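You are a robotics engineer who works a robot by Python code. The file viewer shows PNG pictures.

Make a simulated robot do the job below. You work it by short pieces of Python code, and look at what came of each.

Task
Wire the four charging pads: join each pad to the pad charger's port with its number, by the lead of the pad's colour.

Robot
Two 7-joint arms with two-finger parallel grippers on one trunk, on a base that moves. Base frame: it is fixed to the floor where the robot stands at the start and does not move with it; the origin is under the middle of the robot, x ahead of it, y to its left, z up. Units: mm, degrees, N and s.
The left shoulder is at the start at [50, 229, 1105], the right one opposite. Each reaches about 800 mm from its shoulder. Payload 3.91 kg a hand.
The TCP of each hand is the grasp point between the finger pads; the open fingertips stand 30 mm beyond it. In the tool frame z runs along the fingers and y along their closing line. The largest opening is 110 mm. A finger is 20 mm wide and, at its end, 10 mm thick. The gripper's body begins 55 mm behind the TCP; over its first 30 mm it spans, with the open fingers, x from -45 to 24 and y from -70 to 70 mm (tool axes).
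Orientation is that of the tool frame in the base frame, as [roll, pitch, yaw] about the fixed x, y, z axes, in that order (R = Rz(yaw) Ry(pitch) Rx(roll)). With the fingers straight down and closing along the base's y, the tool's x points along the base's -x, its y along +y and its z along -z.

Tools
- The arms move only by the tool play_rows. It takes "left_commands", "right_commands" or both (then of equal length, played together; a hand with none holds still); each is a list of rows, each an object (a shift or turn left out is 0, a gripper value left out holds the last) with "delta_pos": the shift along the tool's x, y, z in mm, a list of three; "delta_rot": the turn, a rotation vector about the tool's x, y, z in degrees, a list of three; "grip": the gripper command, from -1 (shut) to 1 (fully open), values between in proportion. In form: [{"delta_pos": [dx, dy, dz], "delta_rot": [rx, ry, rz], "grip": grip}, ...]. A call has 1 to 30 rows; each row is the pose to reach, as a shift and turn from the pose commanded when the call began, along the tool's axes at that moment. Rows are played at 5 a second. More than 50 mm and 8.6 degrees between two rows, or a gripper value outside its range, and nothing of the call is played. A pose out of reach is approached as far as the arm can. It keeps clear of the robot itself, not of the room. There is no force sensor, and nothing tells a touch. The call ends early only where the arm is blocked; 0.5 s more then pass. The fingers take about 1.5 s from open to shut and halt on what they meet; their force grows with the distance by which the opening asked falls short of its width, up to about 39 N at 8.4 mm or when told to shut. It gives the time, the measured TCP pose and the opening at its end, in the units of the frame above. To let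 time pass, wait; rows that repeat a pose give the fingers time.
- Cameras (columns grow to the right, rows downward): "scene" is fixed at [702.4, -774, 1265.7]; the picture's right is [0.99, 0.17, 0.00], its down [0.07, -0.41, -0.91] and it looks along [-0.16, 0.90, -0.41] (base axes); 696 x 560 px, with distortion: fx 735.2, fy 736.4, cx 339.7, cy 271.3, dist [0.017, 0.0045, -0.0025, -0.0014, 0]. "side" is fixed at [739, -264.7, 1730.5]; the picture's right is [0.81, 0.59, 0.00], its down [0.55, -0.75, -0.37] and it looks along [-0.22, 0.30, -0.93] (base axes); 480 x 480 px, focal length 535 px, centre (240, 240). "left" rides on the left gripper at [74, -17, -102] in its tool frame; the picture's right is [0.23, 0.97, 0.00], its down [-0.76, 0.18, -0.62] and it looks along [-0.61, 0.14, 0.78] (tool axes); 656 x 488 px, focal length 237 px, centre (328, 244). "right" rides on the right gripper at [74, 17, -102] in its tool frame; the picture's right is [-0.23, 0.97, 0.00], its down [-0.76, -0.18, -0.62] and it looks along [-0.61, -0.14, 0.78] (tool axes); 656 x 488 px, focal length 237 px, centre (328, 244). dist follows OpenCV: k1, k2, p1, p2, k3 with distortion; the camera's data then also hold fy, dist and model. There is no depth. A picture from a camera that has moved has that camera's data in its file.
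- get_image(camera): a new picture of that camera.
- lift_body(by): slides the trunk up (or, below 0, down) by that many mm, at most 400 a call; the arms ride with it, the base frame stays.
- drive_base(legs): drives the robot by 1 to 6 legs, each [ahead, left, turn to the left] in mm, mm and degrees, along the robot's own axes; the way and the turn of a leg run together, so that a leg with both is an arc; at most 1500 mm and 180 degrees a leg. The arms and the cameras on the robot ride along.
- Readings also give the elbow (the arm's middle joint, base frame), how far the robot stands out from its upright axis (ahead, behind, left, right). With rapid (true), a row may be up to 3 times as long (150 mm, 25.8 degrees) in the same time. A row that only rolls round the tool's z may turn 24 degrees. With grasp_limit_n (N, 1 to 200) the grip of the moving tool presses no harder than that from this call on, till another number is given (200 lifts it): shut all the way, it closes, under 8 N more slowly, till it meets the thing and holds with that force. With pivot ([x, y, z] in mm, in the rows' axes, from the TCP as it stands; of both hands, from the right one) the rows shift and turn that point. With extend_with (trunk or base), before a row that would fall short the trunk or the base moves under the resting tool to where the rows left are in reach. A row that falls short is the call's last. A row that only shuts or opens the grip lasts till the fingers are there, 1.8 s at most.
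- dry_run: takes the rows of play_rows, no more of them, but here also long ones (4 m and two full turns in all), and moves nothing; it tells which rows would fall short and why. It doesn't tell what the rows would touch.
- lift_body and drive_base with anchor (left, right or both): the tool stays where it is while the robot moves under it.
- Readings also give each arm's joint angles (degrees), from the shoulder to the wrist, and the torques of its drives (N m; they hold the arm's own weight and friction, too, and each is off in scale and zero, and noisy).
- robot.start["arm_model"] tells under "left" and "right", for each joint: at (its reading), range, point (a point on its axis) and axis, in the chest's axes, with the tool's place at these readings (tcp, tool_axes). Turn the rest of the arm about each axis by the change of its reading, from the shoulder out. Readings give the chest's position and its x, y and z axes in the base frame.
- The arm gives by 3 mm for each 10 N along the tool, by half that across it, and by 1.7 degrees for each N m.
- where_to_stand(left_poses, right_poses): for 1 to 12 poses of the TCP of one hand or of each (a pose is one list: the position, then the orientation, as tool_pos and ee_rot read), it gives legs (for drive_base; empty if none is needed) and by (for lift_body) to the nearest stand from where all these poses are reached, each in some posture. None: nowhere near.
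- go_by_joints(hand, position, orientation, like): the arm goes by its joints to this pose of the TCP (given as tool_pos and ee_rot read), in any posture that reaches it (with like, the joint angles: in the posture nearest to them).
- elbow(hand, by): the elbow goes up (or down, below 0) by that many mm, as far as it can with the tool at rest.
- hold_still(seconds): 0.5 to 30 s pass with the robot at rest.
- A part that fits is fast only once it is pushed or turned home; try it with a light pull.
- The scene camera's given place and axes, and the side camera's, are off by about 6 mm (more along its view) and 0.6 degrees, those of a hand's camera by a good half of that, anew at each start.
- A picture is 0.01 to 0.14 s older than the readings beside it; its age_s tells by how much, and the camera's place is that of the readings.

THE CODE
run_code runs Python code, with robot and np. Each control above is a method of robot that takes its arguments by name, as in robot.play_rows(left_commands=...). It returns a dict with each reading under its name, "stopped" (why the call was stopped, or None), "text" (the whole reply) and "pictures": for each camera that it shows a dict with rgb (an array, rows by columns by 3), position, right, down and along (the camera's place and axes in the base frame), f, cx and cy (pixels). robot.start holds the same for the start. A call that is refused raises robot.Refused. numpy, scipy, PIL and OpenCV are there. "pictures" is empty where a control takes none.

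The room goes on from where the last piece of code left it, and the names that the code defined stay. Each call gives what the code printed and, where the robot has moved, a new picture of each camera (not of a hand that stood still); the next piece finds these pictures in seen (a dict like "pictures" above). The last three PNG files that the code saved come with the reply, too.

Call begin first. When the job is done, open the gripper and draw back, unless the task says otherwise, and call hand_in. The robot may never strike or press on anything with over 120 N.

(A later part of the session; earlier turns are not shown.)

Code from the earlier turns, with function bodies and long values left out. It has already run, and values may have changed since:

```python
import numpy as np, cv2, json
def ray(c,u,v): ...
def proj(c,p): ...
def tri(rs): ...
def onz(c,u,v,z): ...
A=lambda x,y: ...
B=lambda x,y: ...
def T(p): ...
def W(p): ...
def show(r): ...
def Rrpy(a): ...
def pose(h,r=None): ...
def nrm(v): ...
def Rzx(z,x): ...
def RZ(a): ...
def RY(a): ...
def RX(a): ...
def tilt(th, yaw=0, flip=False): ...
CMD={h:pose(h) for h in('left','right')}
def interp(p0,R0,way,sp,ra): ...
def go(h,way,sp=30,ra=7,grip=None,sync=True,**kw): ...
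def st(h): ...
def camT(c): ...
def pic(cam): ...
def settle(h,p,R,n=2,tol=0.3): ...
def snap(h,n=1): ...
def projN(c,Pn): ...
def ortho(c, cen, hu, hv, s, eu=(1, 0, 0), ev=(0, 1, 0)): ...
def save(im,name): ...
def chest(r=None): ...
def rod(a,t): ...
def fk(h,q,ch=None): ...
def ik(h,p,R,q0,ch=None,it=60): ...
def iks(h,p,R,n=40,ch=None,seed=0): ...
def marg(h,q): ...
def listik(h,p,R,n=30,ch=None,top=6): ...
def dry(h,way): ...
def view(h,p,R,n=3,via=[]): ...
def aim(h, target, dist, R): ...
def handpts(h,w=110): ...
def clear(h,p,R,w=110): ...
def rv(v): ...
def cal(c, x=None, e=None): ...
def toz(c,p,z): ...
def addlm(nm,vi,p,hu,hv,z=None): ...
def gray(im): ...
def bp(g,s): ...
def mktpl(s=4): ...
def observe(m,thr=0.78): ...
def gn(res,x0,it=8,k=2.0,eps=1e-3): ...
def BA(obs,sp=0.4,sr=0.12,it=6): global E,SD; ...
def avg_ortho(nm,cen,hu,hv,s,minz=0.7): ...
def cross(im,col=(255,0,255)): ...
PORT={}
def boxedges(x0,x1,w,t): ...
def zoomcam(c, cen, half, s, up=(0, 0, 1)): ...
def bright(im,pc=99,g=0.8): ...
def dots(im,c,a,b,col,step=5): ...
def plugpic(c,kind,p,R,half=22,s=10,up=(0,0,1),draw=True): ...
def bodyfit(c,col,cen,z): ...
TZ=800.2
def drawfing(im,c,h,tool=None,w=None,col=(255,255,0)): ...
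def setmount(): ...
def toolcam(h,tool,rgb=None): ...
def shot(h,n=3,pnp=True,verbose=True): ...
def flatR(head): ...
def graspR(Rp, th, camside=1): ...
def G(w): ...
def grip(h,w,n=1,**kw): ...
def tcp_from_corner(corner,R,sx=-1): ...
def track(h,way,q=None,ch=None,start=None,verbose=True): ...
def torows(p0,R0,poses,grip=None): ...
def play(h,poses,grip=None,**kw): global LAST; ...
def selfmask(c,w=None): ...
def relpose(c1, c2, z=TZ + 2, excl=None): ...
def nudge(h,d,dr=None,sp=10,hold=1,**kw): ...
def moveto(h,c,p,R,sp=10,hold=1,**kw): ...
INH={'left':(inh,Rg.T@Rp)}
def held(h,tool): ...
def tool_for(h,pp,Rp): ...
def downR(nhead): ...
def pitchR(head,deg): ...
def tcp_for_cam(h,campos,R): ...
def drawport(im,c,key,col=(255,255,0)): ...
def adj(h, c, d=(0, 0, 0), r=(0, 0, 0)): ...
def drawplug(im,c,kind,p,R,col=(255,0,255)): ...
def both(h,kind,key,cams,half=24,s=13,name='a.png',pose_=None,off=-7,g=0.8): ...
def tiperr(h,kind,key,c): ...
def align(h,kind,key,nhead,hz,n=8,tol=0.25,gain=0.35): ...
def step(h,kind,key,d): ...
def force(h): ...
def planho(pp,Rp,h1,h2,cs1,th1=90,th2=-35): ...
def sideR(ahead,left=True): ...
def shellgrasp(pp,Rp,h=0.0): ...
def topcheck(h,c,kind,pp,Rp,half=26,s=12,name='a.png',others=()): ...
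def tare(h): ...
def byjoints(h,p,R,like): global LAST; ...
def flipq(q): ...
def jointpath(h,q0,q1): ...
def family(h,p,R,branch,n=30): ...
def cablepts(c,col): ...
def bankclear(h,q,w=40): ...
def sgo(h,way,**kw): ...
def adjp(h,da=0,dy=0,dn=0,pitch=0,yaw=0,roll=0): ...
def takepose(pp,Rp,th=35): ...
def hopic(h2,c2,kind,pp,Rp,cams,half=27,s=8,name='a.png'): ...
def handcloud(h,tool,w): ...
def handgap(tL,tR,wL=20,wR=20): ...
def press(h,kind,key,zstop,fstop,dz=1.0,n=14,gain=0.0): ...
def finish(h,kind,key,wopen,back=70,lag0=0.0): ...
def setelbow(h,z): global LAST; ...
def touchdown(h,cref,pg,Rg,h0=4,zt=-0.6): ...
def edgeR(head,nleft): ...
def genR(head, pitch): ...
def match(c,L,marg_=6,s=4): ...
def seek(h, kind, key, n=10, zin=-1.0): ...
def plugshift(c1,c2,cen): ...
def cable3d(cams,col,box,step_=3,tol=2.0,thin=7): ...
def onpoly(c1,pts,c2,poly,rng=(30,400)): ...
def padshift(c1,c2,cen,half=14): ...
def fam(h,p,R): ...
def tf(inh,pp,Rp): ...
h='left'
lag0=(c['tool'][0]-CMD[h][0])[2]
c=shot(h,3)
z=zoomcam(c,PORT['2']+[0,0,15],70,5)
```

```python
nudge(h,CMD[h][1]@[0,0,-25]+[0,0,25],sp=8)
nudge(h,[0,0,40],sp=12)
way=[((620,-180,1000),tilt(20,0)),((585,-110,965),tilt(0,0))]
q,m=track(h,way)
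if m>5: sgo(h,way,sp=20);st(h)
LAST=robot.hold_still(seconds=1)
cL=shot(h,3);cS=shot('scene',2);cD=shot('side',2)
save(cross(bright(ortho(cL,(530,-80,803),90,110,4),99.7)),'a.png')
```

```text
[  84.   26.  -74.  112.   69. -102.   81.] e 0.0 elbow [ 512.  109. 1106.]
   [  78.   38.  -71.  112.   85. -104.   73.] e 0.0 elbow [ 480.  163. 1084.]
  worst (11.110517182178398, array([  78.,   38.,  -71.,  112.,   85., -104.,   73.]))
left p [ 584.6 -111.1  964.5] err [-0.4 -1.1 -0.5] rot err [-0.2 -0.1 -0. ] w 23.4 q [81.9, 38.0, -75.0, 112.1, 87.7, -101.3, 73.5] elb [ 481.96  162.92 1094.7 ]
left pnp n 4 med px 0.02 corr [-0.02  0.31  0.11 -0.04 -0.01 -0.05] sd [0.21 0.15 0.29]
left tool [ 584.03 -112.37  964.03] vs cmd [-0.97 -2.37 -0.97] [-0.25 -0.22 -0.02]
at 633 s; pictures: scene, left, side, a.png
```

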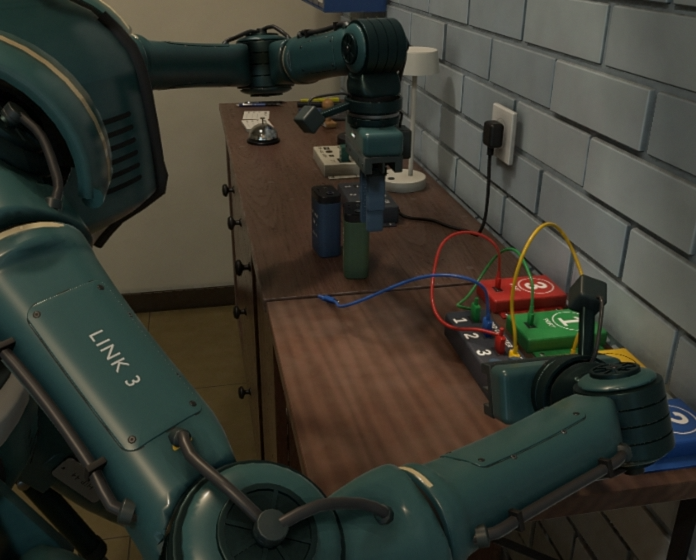

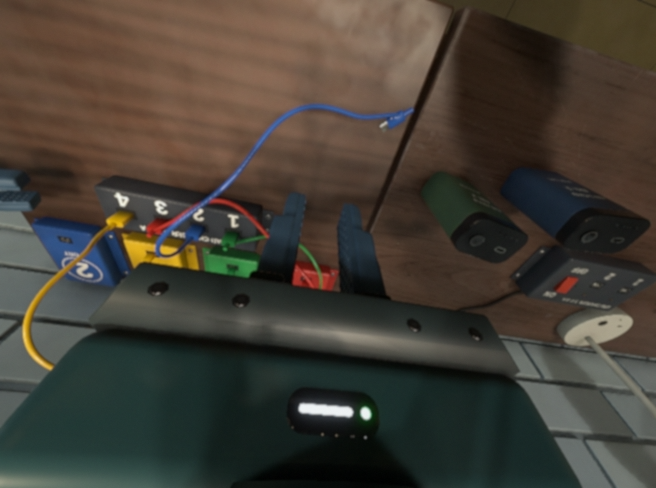

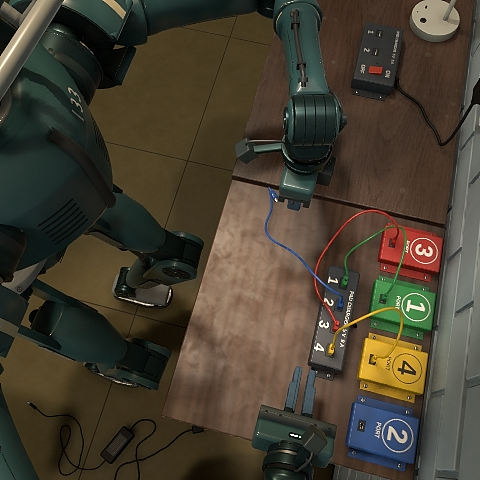

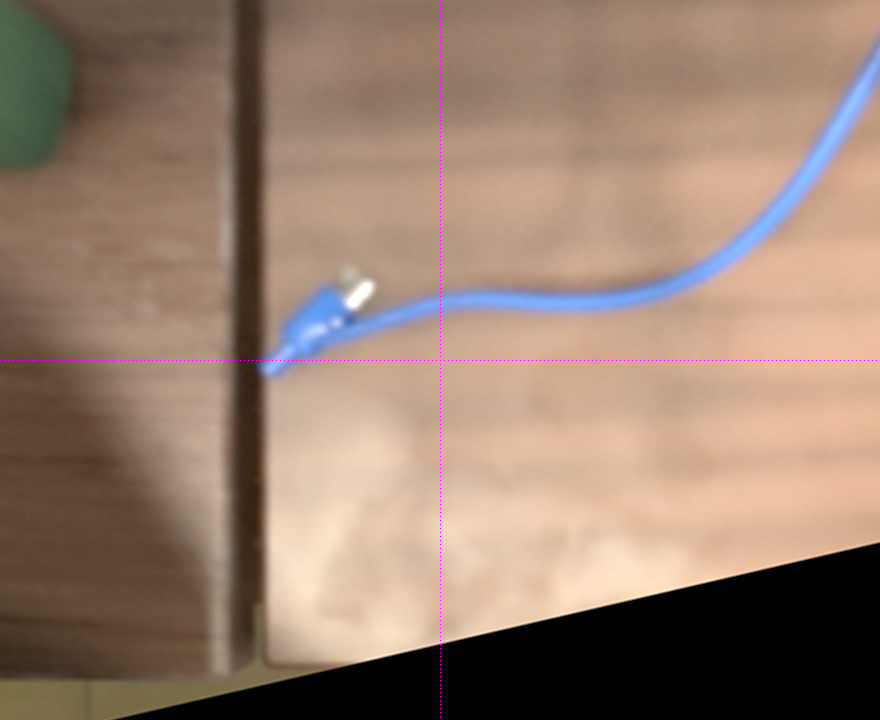

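```python
pp=np.array([545.0,-54.5,TZ+3]);Rp=flatR(-47)
topcheck('left',cL,'C',pp,Rp,half=30,s=9)
Rg=graspR(Rp,35);pg=tcp_from_corner(pp+Rp@[-12.6,0,-3],Rg)
print(pg,clear('left',pg,Rg,26))
for b in(1,-1):
    print('branch',b)
    for q in family('left',pg,Rg,b): print('  ',q.round(0),round(marg('left',q)),fk('left',q)[2][3].round(0),round(bankclear('left',q,26)))
inh=(Rg.T@(pp-pg),Rg.T@Rp)
fam('left',*tf(inh,PORT['B']+[0,0,3],downR(180)))
```

```text
[523.56 -31.51 825.6 ] wall 311, low(body) z 820, low(tips) z 800
branch 1
   [ -17.   -1.   22.  132. -126.   86.  -55.] 12 [153.  -7. 823.] 26
   [ -27.   41.    3.  132. -117.   48.  -30.] 12 [141. 198. 909.] 26
   [ -27.   50.   -1.  132. -118.   39.  -24.] 12 [156. 230. 940.] 26
   [ -15.   75.  -24.  132. -137.   18.    9.] 12 [ 223.  289. 1035.] 26
   [   8.   81.  -51.  132. -157.   14.   34.] 7 [ 250.  295. 1065.] 26
   [  81.   81. -128.  132.  161.   13.   81.] 3 [ 288.  295. 1103.] 26
branch -1
   [-17.  -1.  22. 132.  54. -86. 125.] 12 [153.  -7. 823.] 26
   [-27.  41.   3. 132.  63. -48. 150.] 12 [141. 198. 909.] 26
   [-27.  50.  -1. 132.  62. -39. 156.] 12 [156. 230. 940.] 26
   [  -4.   79.  -38.  132.   32.  -15. -157.] 12 [ 240.  294. 1054.] 26
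   [  42.   83.  -87.  132.    3.  -12. -124.] 12 [ 268.  296. 1084.] 26
   [  84.   81. -132.  132.  -21.  -13.  -96.] 12 [ 291.  295. 1106.] 26
 branch 1
 branch -1
at 633 s; pictures: a.png
```

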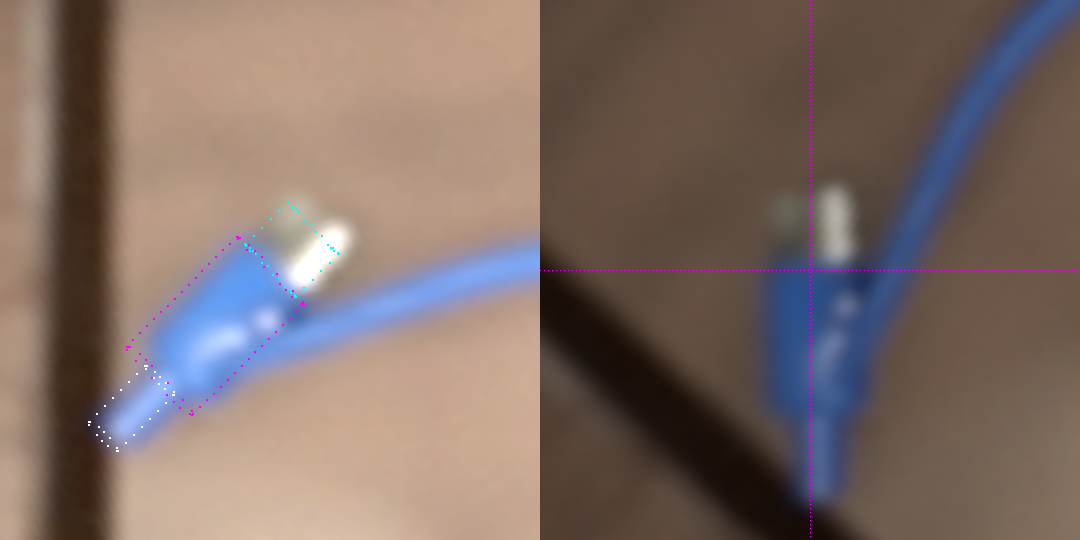

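```python
pt,Rt=cL['tool']
for uv in [(139,263),(90,319),(486,316),(519,374)]:
    o,d=ray(cL,*uv);o=Rt.T@(o-pt);d=Rt.T@d
    print(uv,'x=24:',(o+d*(24-o[0])/d[0]).round(0),'z=-55:',(o+d*(-55-o[2])/d[2]).round(0))
save(np.hstack([cross(bright(ortho(cL,(590,30,909),60,60,5),99.7,.6)),cross(bright(ortho(cL,(590,30,801),60,60,5),99.7,.6))]),'a.png')
```

```text
(139, 263) x=24: [ 24. -54. -59.] z=-55: [ 20. -58. -55.]
(90, 319) x=24: [ 24. -54. -76.] z=-55: [-15. -83. -55.]
(486, 316) x=24: [ 24.  54. -59.] z=-55: [ 20.  59. -55.]
(519, 374) x=24: [ 24.  53. -77.] z=-55: [-18. 105. -55.]
at 633 s; pictures: a.png
```

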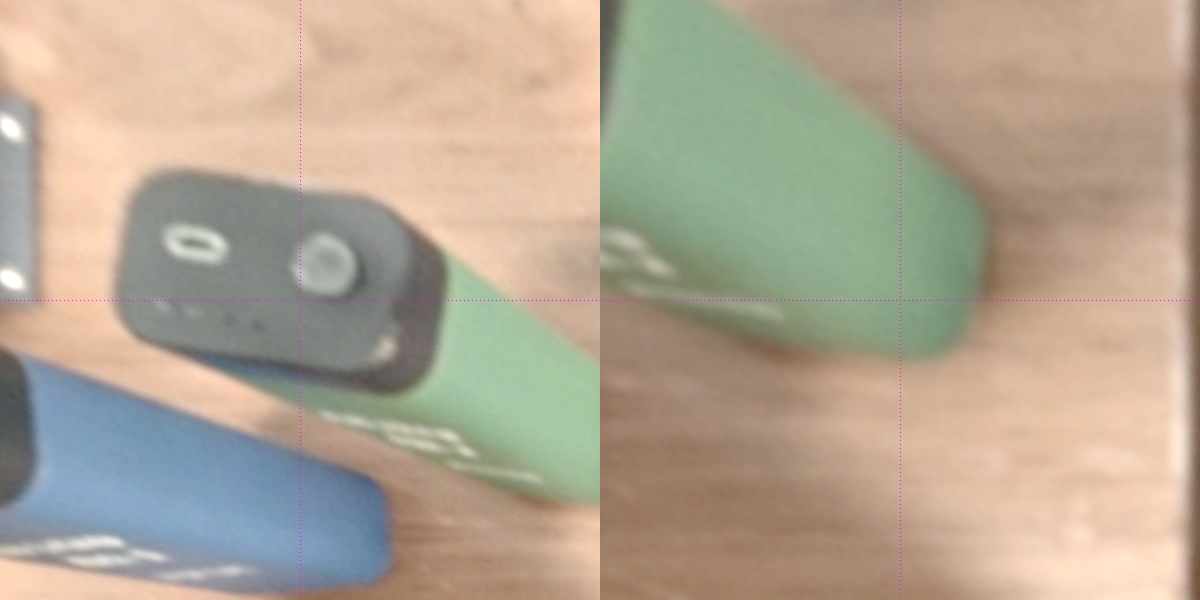

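```python
RW2=tilt(55,85,True)
way=[((640,-470,920),tilt(62,90,True)),((620,-600,980),RW2)]
q,m=track('right',way)
if m>4: sgo('right',way,sp=25);st('right')
h='left'
pp=pp+Rp@[0.3,-0.4,0];Rp=flatR(-46)
def srgrasp(pp,Rp,L):
    R=graspR(Rp,90,1);return np.r_[(pp+Rp@[-L-11.0,0,0])[:2],TZ+30],R
pg,Rg=srgrasp(pp,Rp,17.5)
way=[((560,-90,960),tilt(0,-75)),((540,-60,950),tilt(0,-150)),(pg+[0,0,90],Rg),(pg+[0,0,22],Rg),(pg,Rg)]
print(pg,Rg.round(2))
q,m=track(h,way)
pp2=np.array([552,-375,TZ+3]);Rp2=flatR(80);pg2,Rg2=srgrasp(pp2,Rp2,17.5)
way2=[(pg+[0,0,10],Rg),((520,-120,860),graspR(flatR(-25),90,1)),((515,-250,880),graspR(flatR(25),90,1)),(pg2+[0,0,15],Rg2),(pg2,Rg2)]
q,m=track(h,way2,q,start=(pg,Rg))
Rk=graspR(Rp2,35);pk=tcp_from_corner(pp2+Rp2@[-12.6,0,-3],Rk)
inh=(Rk.T@(pp2-pk),Rk.T@Rp2)
q,m=track('right',[(pk+[0,0,30],Rk),(pk,Rk),tf(inh,(620,-420,880),pitchR(130,45)),tf(inh,(720,-430,880),downR(180)),tf(inh,PORT['B'],downR(180))])
```

```text
[ 45.  59. -48.  88. 129. -72. 101.] e 0.0 elbow [ 352. -725. 1013.]
   [ 49.  73. -44.  83. 132. -85.  99.] e 0.0 elbow [ 307. -760. 1068.]
  worst (30.125787261379585, array([ 49.,  73., -44.,  83., 132., -85.,  99.]))
right p [ 620.83 -601.1   978.3 ] err [ 0.83 -1.1  -1.7 ] rot err [0.4  0.02 0.08] w 10.0 q [47.0, 72.3, -41.4, 82.5, 131.9, -85.9, 99.3] elb [ 307.12 -757.98 1064.9 ]
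[525.11 -34.49 830.2 ] [[ 0.69 -0.72  0.  ]
 [-0.72 -0.69 -0.  ]
 [ 0.    0.   -1.  ]]
   [  81.   44.  -75.  119.   89. -101.   -0.] e 0.0 elbow [ 464.  190. 1095.]
   [ 80.  51. -75. 125.  89. -99. -77.] e 0.0 elbow [ 436.  218. 1093.]
   [  77.   58.  -78.  129.   85.  -95. -155.] e 0.0 elbow [ 407.  241. 1087.]
   [  69.   57.  -84.  126.   74.  -87. -157.] e 0.0 elbow [ 402.  239. 1061.]
   [  67.   57.  -86.  125.   71.  -85. -157.] e 0.0 elbow [ 401.  238. 1053.]
  worst (13.580802905395927, array([  82.,   38.,  -75.,  113.,   88., -101.,   66.]))
   [  68.   57.  -85.  126.   72.  -86. -157.] e 0.0 elbow [ 402.  239. 1057.]
   [  69.   40.  -83.  124.   73.  -93. -123.] e 0.0 elbow [ 461.  175. 1038.]
   [  68.   14.  -79.  111.   72. -102.  -62.] e 0.0 elbow [ 511.   46. 1015.]
   [ 64. -15. -78.  72.  60. -98. -17.] e 0.0 elbow [ 492. -109. 1001.]
   [ 63. -15. -80.  71.  59. -97. -18.] e 0.0 elbow [ 490. -109.  995.]
  worst (8.106665428830416, array([ 64., -15., -78.,  72.,  60., -98., -17.]))
   [ 31.  69. -54. 118. 111. -41. 119.] e 0.0 elbow [ 295. -751. 1023.]
   [ 29.  67. -56. 114. 110. -40. 115.] e 0.0 elbow [ 296. -745. 1010.]
   [ 70.  44. -67. 100.  87. -99. 103.] e 0.0 elbow [ 446. -669. 1051.]
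   [ 71.  48. -78. 112.  46. -77.  65.] e 0.0 elbow [ 431. -686. 1058.]
   [ 68.  41. -81.  97.  42. -67.  62.] e 0.0 elbow [ 450. -657. 1034.]
  worst (15.880338896332773, array([ 70.,  44., -67., 100.,  87., -99., 103.]))
at 636 s; pictures: scene, right, side
```

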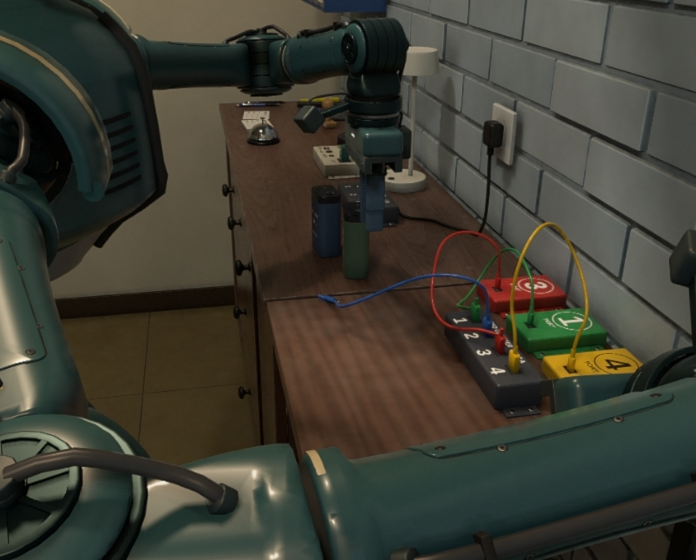

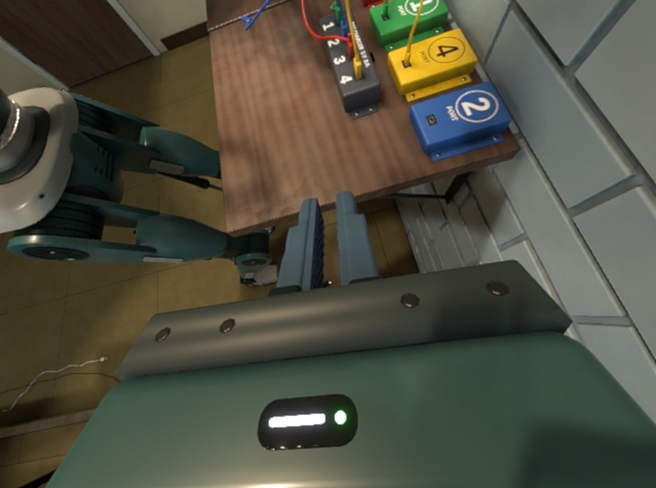

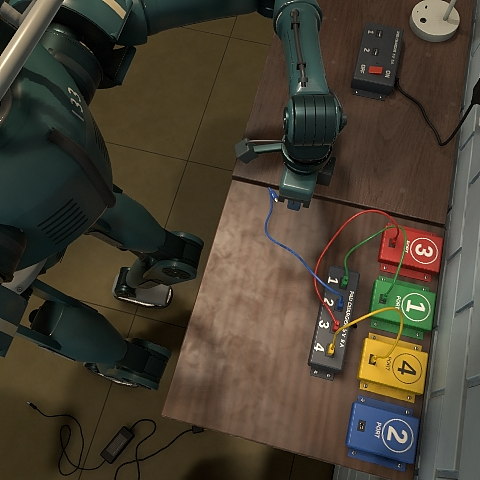

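```python
sgo(h,way[:3],sp=20,ra=8,grip=G(15));st(h)
print([round(bankclear(h,ik(h,pg+[0,0,dz],Rg,np.array(LAST['left_joint angles']))[0],15),1) for dz in (40,22,10,0)])
ok=sgo(h,[(pg+[0,0,32],Rg)],sp=10);st(h)
c=shot(h,3);cref=c
topcheck(h,c,'C',pp,Rp,half=35,s=9)
```

```text
left p [522.9  -32.95 919.3 ] err [-2.22  1.54 -0.9 ] rot err [-0.   0.  -0.2] w 15.4 q [75.7, 57.7, -77.9, 128.8, 84.0, -94.7, -155.7] elb [ 404.39  243.55 1085.2 ]
[np.float64(17.9), np.float64(11.1), np.float64(11.1), np.float64(11.1)]
left p [526.71 -35.28 864.  ] err [ 1.6  -0.79  1.8 ] rot err [-0.  0. -0.] w 15.4 q [69.2, 56.6, -82.1, 126.3, 75.2, -89.0, -156.5] elb [ 403.45  238.34 1064.9 ]
left tool [526.54 -36.25 863.25] vs cmd [ 1.43 -1.76  1.05] [0.03 0.   0.03]
at 644 s; pictures: scene, left, side, a.png
```

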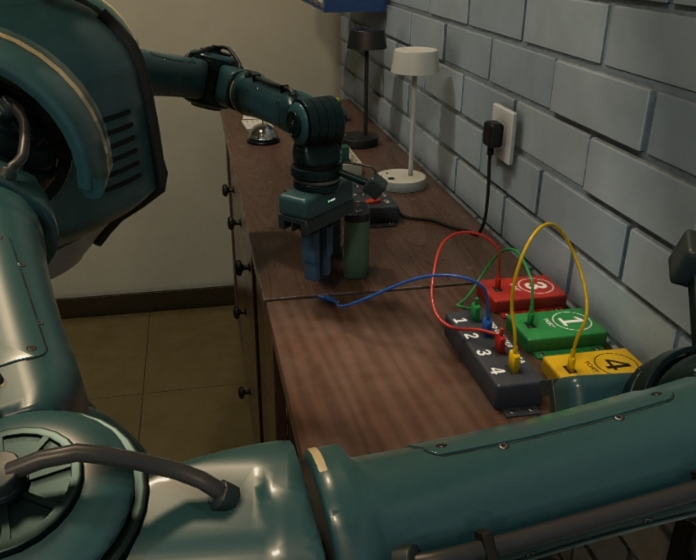

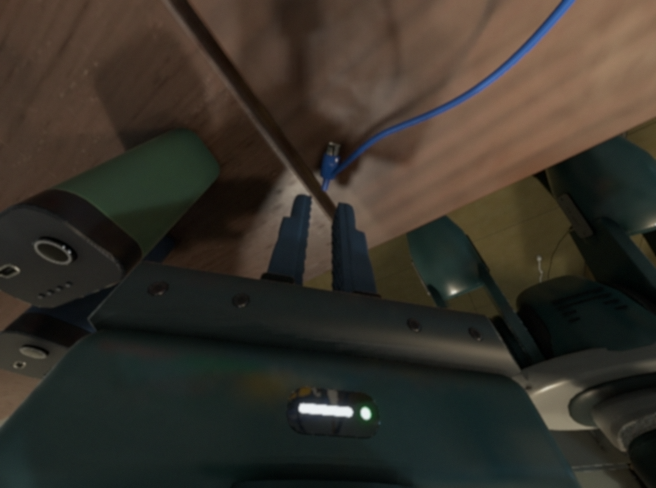

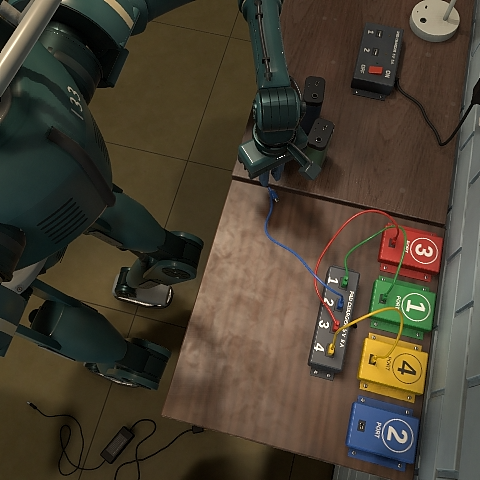

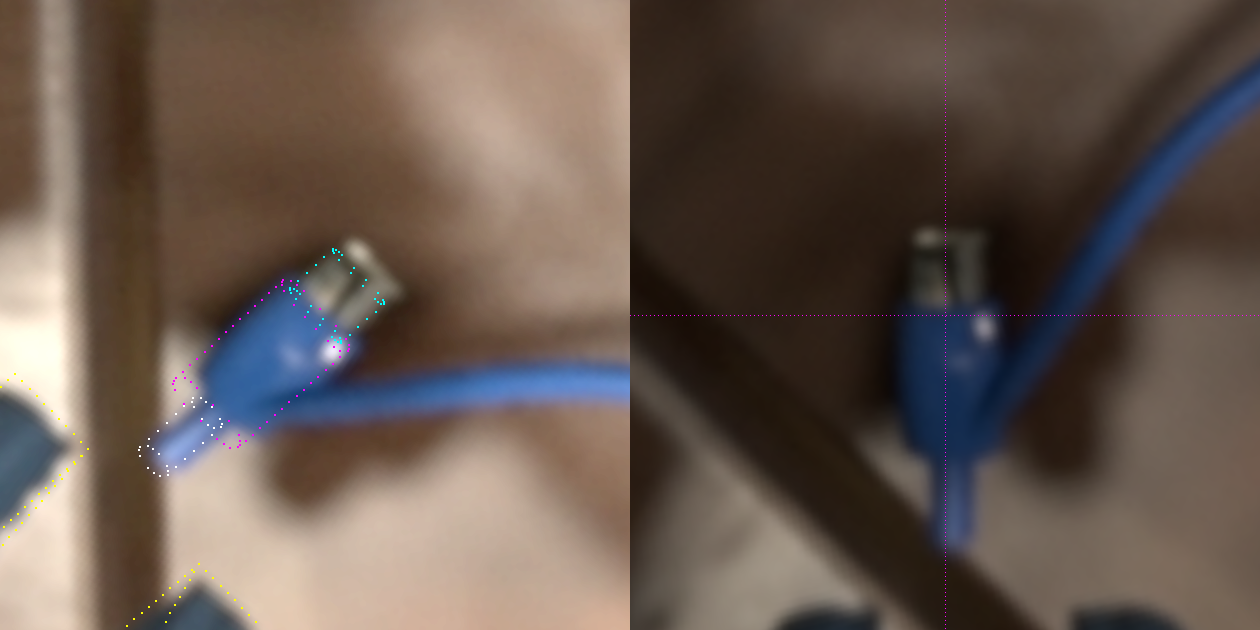

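```python
pt,Rt=c['tool']
cen=pt+Rt@[10,-70,0];cen[2]=909
im=bright(ortho(c,cen,50,50,8,Rt[:,0],-Rt[:,1]),99,.6)
for y in(-55,-60,-70): im[::6,int((50-(-y-70))*8)]=(255,0,255) if y==-70 else (255,255,0)
save(im,'a.png')
cS=shot('scene',3);cD=shot('side',3)
save(np.hstack([bright(zoomcam(k,(560,0,905),70,4)['rgb'],99,.6) for k in(cS,cD)]),'b.png')
```

```text
at 644 s; pictures: a.png, b.png
```

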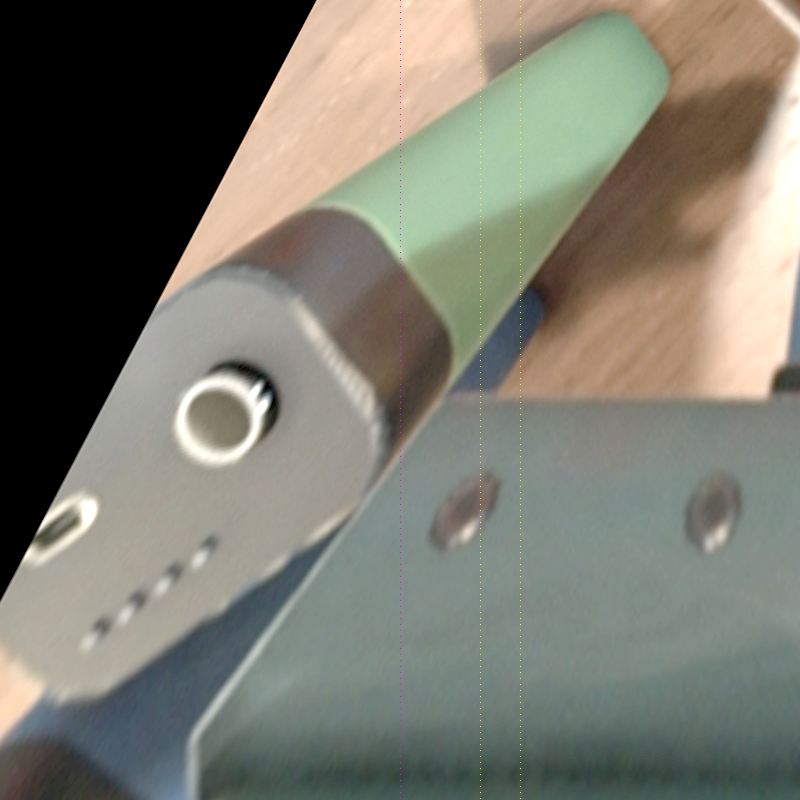

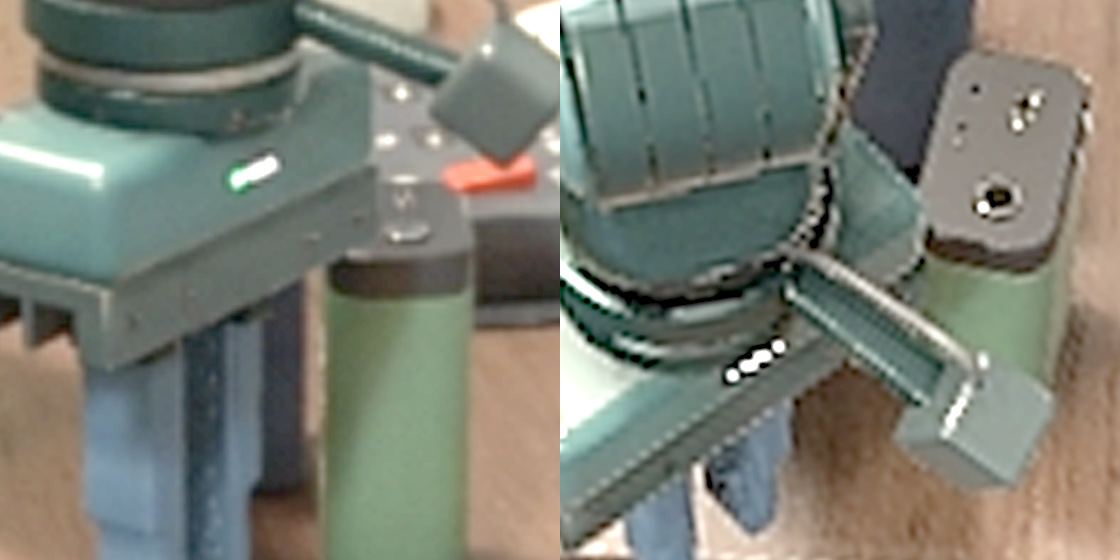

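```python
pp=pp+Rp@[1.6,-0.6,0];Rp=flatR(-45)
pg,Rg=srgrasp(pp,Rp,17.5);pg=pg+Rp@[-0.5,-1.0,0]
moveto(h,c,pg+[0,0,14],Rg,sp=5)
c=shot(h,2,verbose=False);print(c['tool'][0]-pg)
nudge(h,np.r_[-0.5*(c['tool'][0]-pg)[:2],-9],sp=4)
tare(h)
for i in range(8):
    c=shot(h,2,verbose=False);e=c['tool'][0]-pg;F=force(h);print(e,F.round(1))
    if F[2]>2.0 or e[2]<-0.2: break
    nudge(h,[-0.3*e[0],-0.3*e[1],-1.0])
topcheck(h,c,'C',pp,Rp,half=35,s=9)
```

```text
[ 0.17  0.92 12.77]
[0.88 0.43 4.16] [-0. -0. -0.]
[0.76 0.09 3.16] [ 0.  -0.2 -0.6]
[ 1.08 -1.44  1.33] [ 0.2 -0.2 -0.5]
[ 0.6  -1.09  0.78] [ 0.2 -0.1 -0.4]
[0.39 0.58 0.95] [ 0.5 -0.1 -1.4]
[ 0.56  1.12 -0.1 ] [ 0.7 -0.3 -1.1]
[ 0.32  0.97 -0.05] [1.6 1.8 4.5]
at 649 s; pictures: scene, left, side, a.png
```

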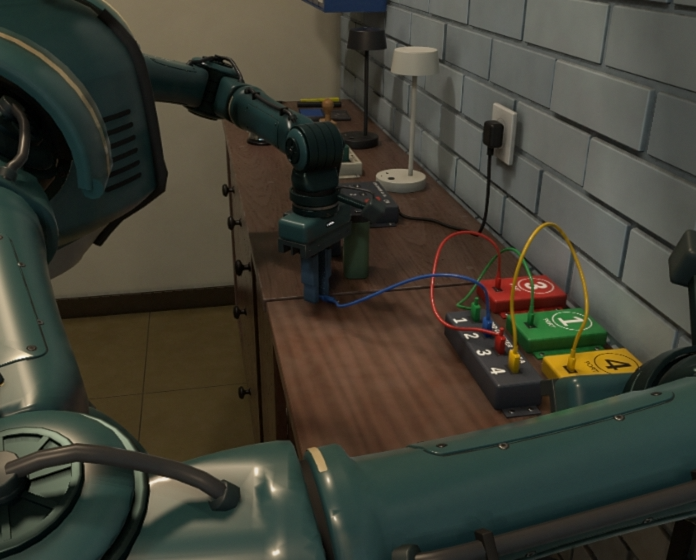

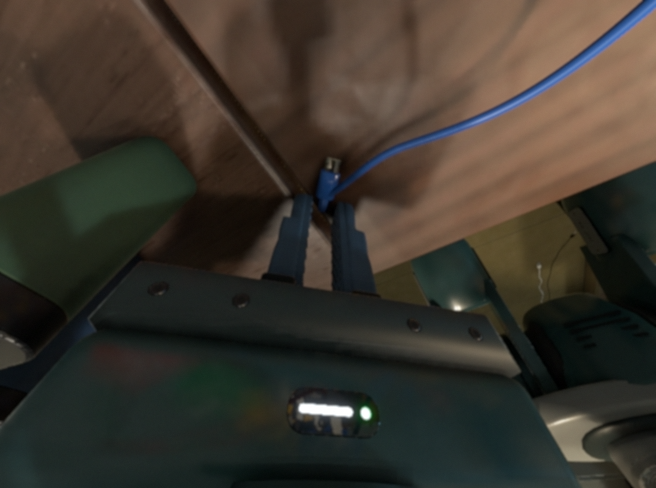

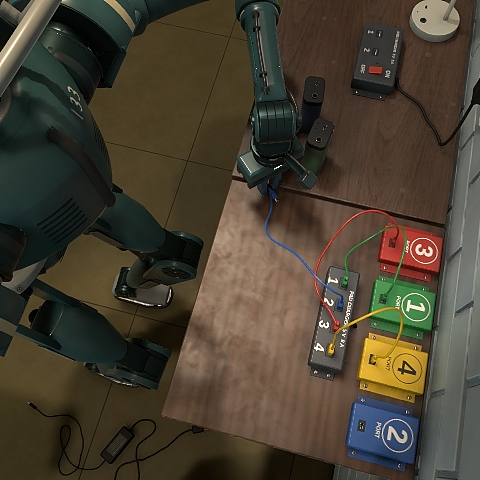

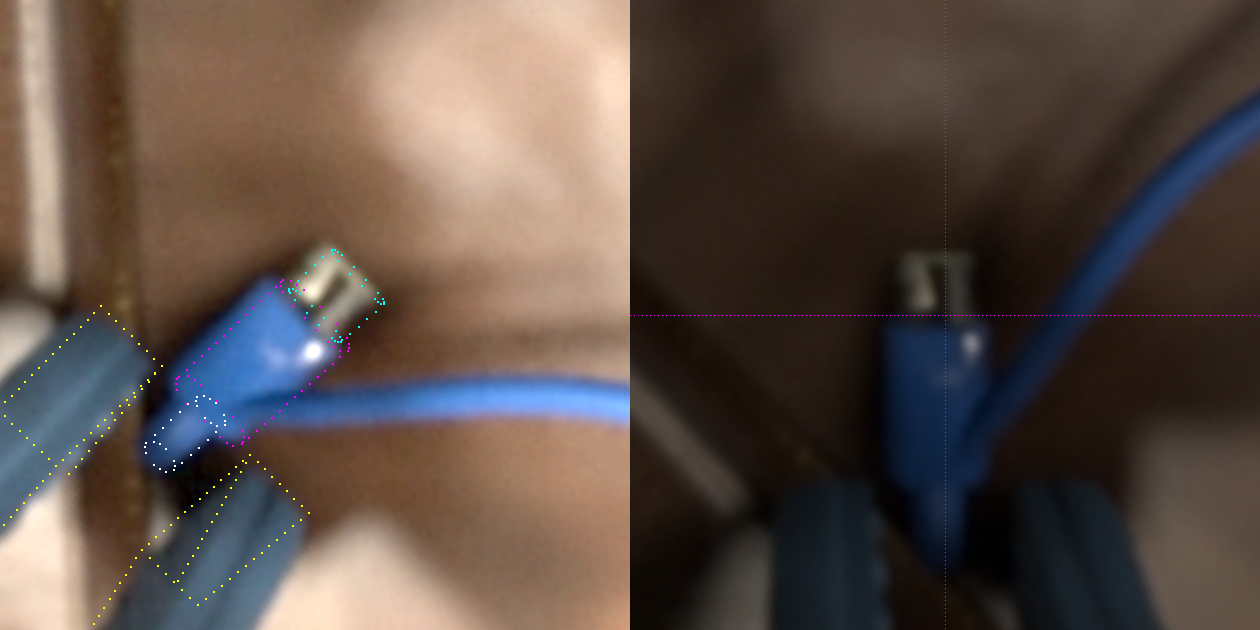

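```python
nudge(h,Rp@[-0.6,0.4,0]+[0,0,1.0])
grip(h,8,1);grip(h,0,2);print('w',LAST[h+'_width'])
nudge(h,[-4,-6,6],sp=4)
nudge(h,[0,-25,6],sp=6)
c=shot(h,3)
pt,Rt=c['tool'];INH[h]=(np.array([29.0,0.2,27.0]),Rg.T@Rp)
both(h,'C',None,[c],half=35,s=8)
```

```text
w 0.1
left tool [519.89 -67.77 841.51] vs cmd [ 2.45 -2.11  0.36] [ 0.04 -0.09  0.09]
at 654 s; pictures: scene, left, side, a.png
```

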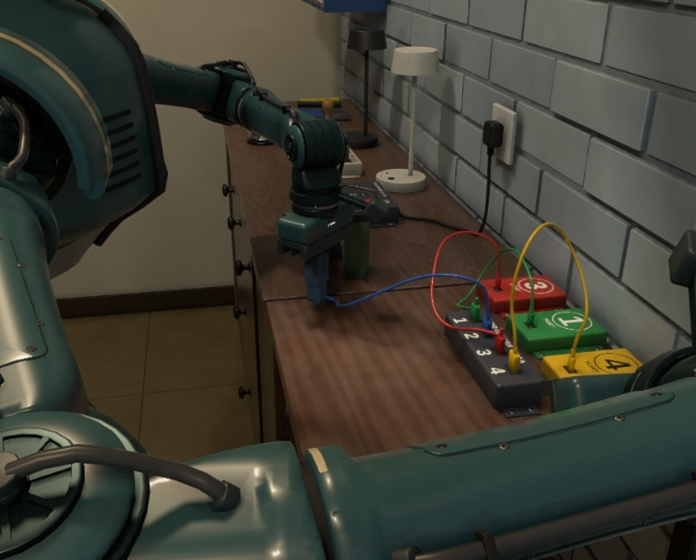

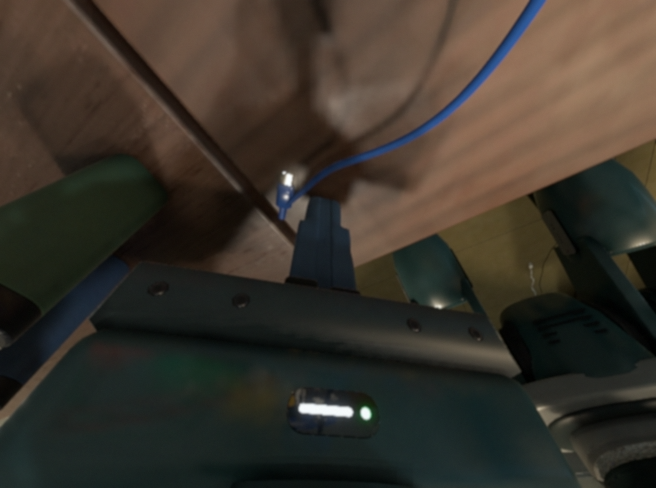

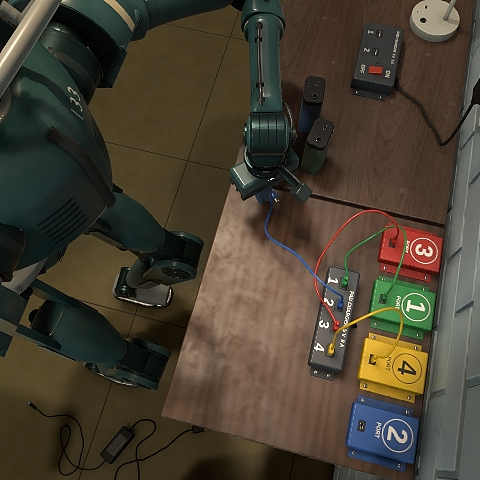

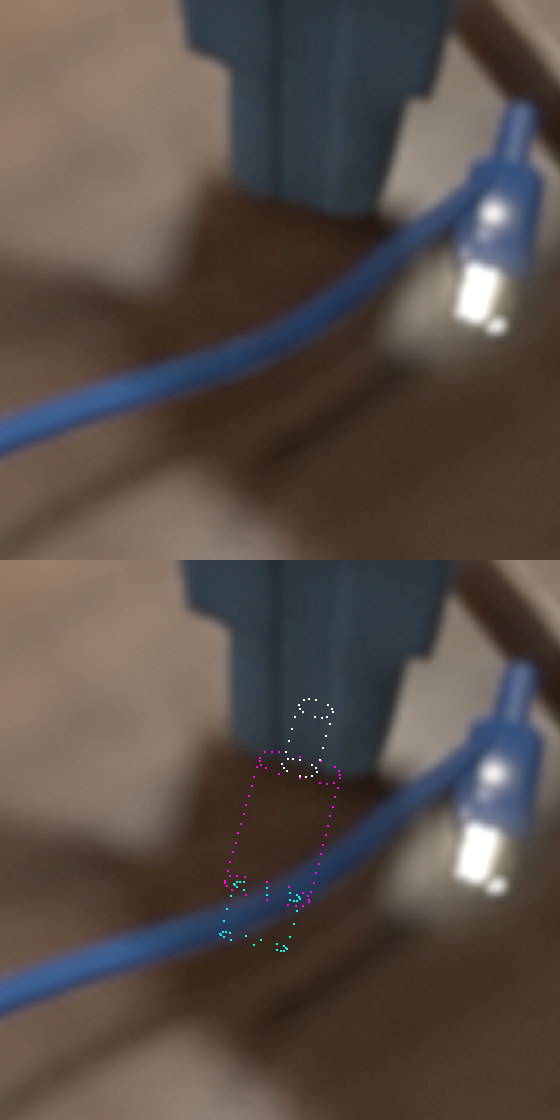

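```python
pp=pp+Rp@[-0.8,0.9,0]
Rg=graspR(Rp,90,1);pg=np.r_[(pp+Rp@[-12.6-10,-0.3,0])[:2],TZ+30]
grip(h,19,1)
moveto(h,c,pg+[0,0,14],Rg,sp=6)
c=shot(h,3);print(c['tool'][0]-pg)
topcheck(h,c,'C',pp,Rp,half=35,s=9)
```

```text
left tool [530.56 -40.09 843.65] vs cmd [ 3.54 -2.61 -0.19] [-0.02 -0.17  0.08]
[ 1.09 -0.5  13.45]
at 656 s; pictures: scene, left, side, a.png
```

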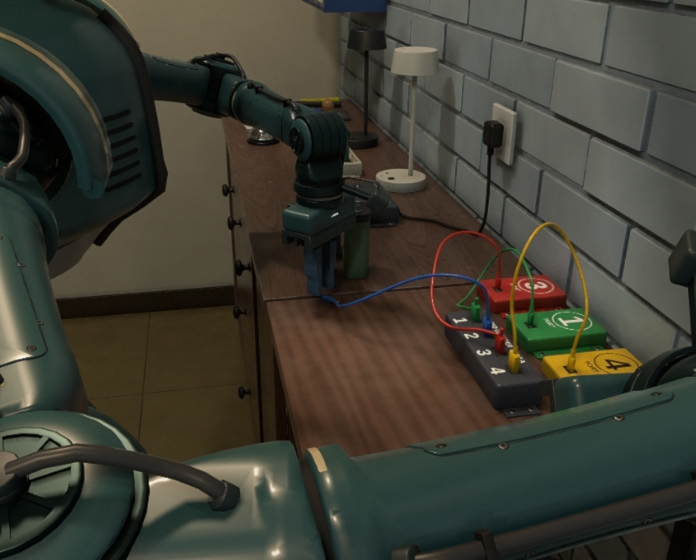

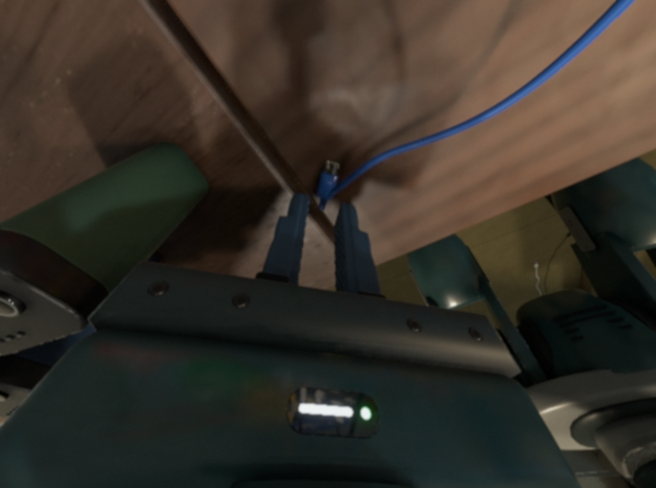

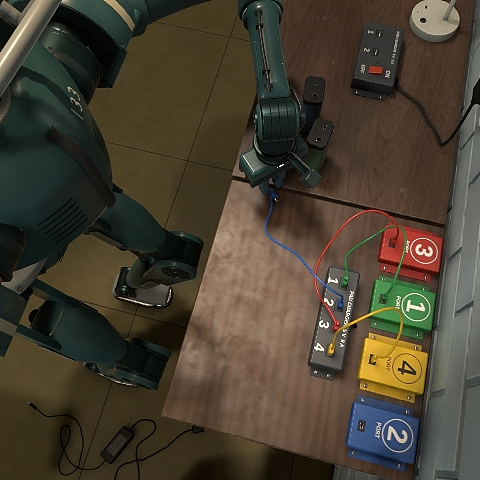

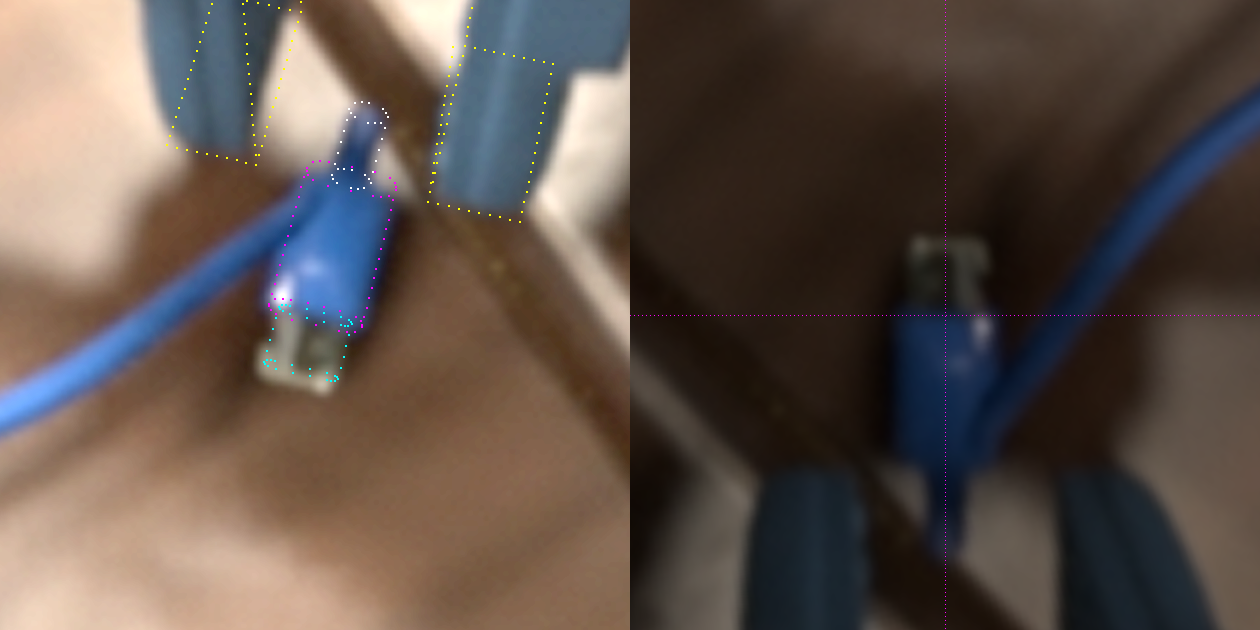

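```python
pp=pp+Rp@[1.2,-0.1,0];pg=np.r_[(pp+Rp@[-13.0-10,0,0])[:2],TZ+30]
nudge(h,np.r_[-0.5*(c['tool'][0]-pg)[:2],-9.5],sp=4)
tare(h)
for i in range(8):
    c=shot(h,2,verbose=False);e=c['tool'][0]-pg;F=force(h);print(e,F.round(1))
    if F[2]>2.0 or e[2]<-0.4: break
    nudge(h,[-0.3*e[0],-0.3*e[1],-1.0])
topcheck(h,c,'C',pp,Rp,half=35,s=9)
```

```text
[0.01 1.27 4.52] [-0. -0. -0.]
[-1.45  0.86  3.31] [ 0.4 -0.3 -1.1]
[-0.29  0.19  1.18] [ 0.4 -0.1 -0.3]
[-0.24 -0.08  1.18] [ 0.1 -0.1  0.1]
[-0.84 -0.   -0.63] [ 0.2 -0.   0.2]
at 659 s; pictures: scene, left, side, a.png
```

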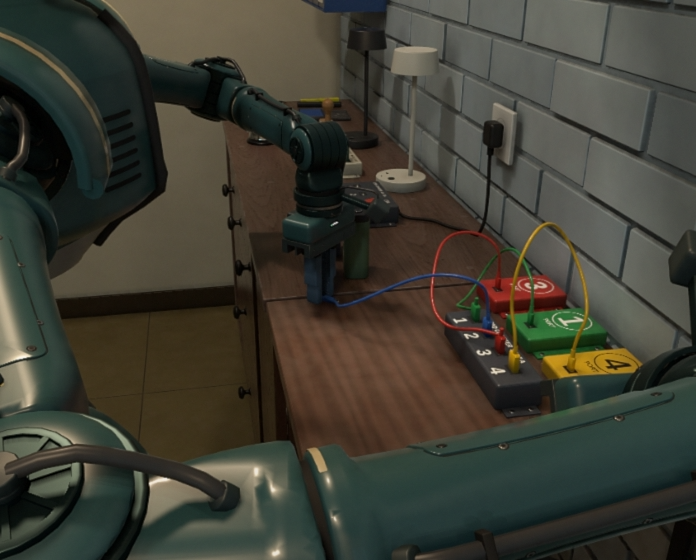

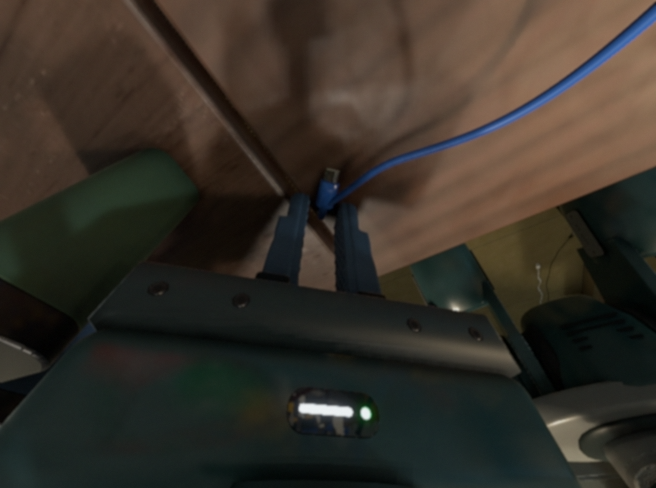

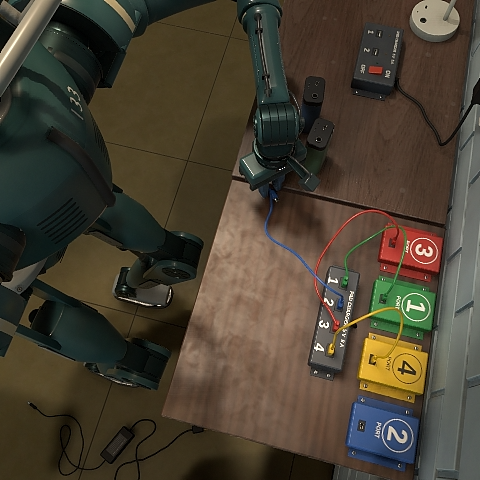

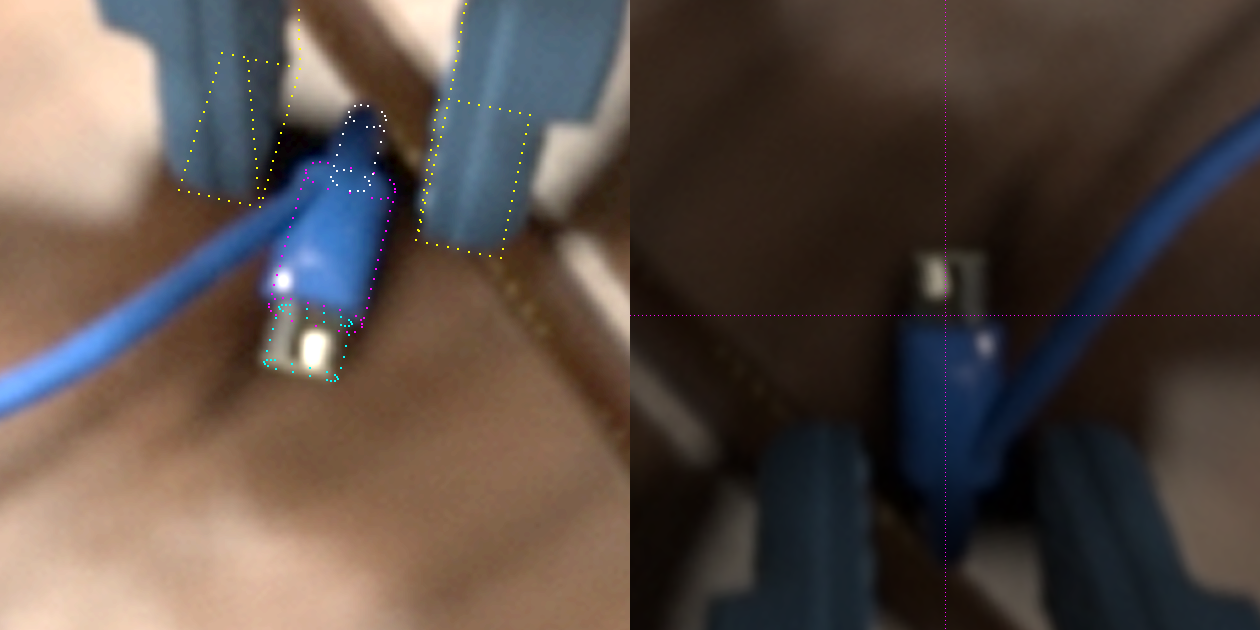

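```python
nudge(h,Rp@[-0.8,0,0]+[0,0,0.3])
grip(h,13,1);grip(h,0,2);print('w',LAST[h+'_width'])
if LAST[h+'_width']>7:
    nudge(h,[-4,-6,8],sp=4)
    nudge(h,[0,-25,8],sp=6)
c=shot(h,3)
pt,Rt=c['tool'];INH[h]=(np.array([22.8,0.2,27.0]),Rg.T@Rp)
both(h,'C',None,[c],half=35,s=8)
```

```text
w 9.6
left tool [525.28 -70.24 845.65] vs cmd [ 2.43 -1.69 -1.  ] [ 0.05 -0.16  0.07]
at 663 s; pictures: scene, left, side, a.png
```

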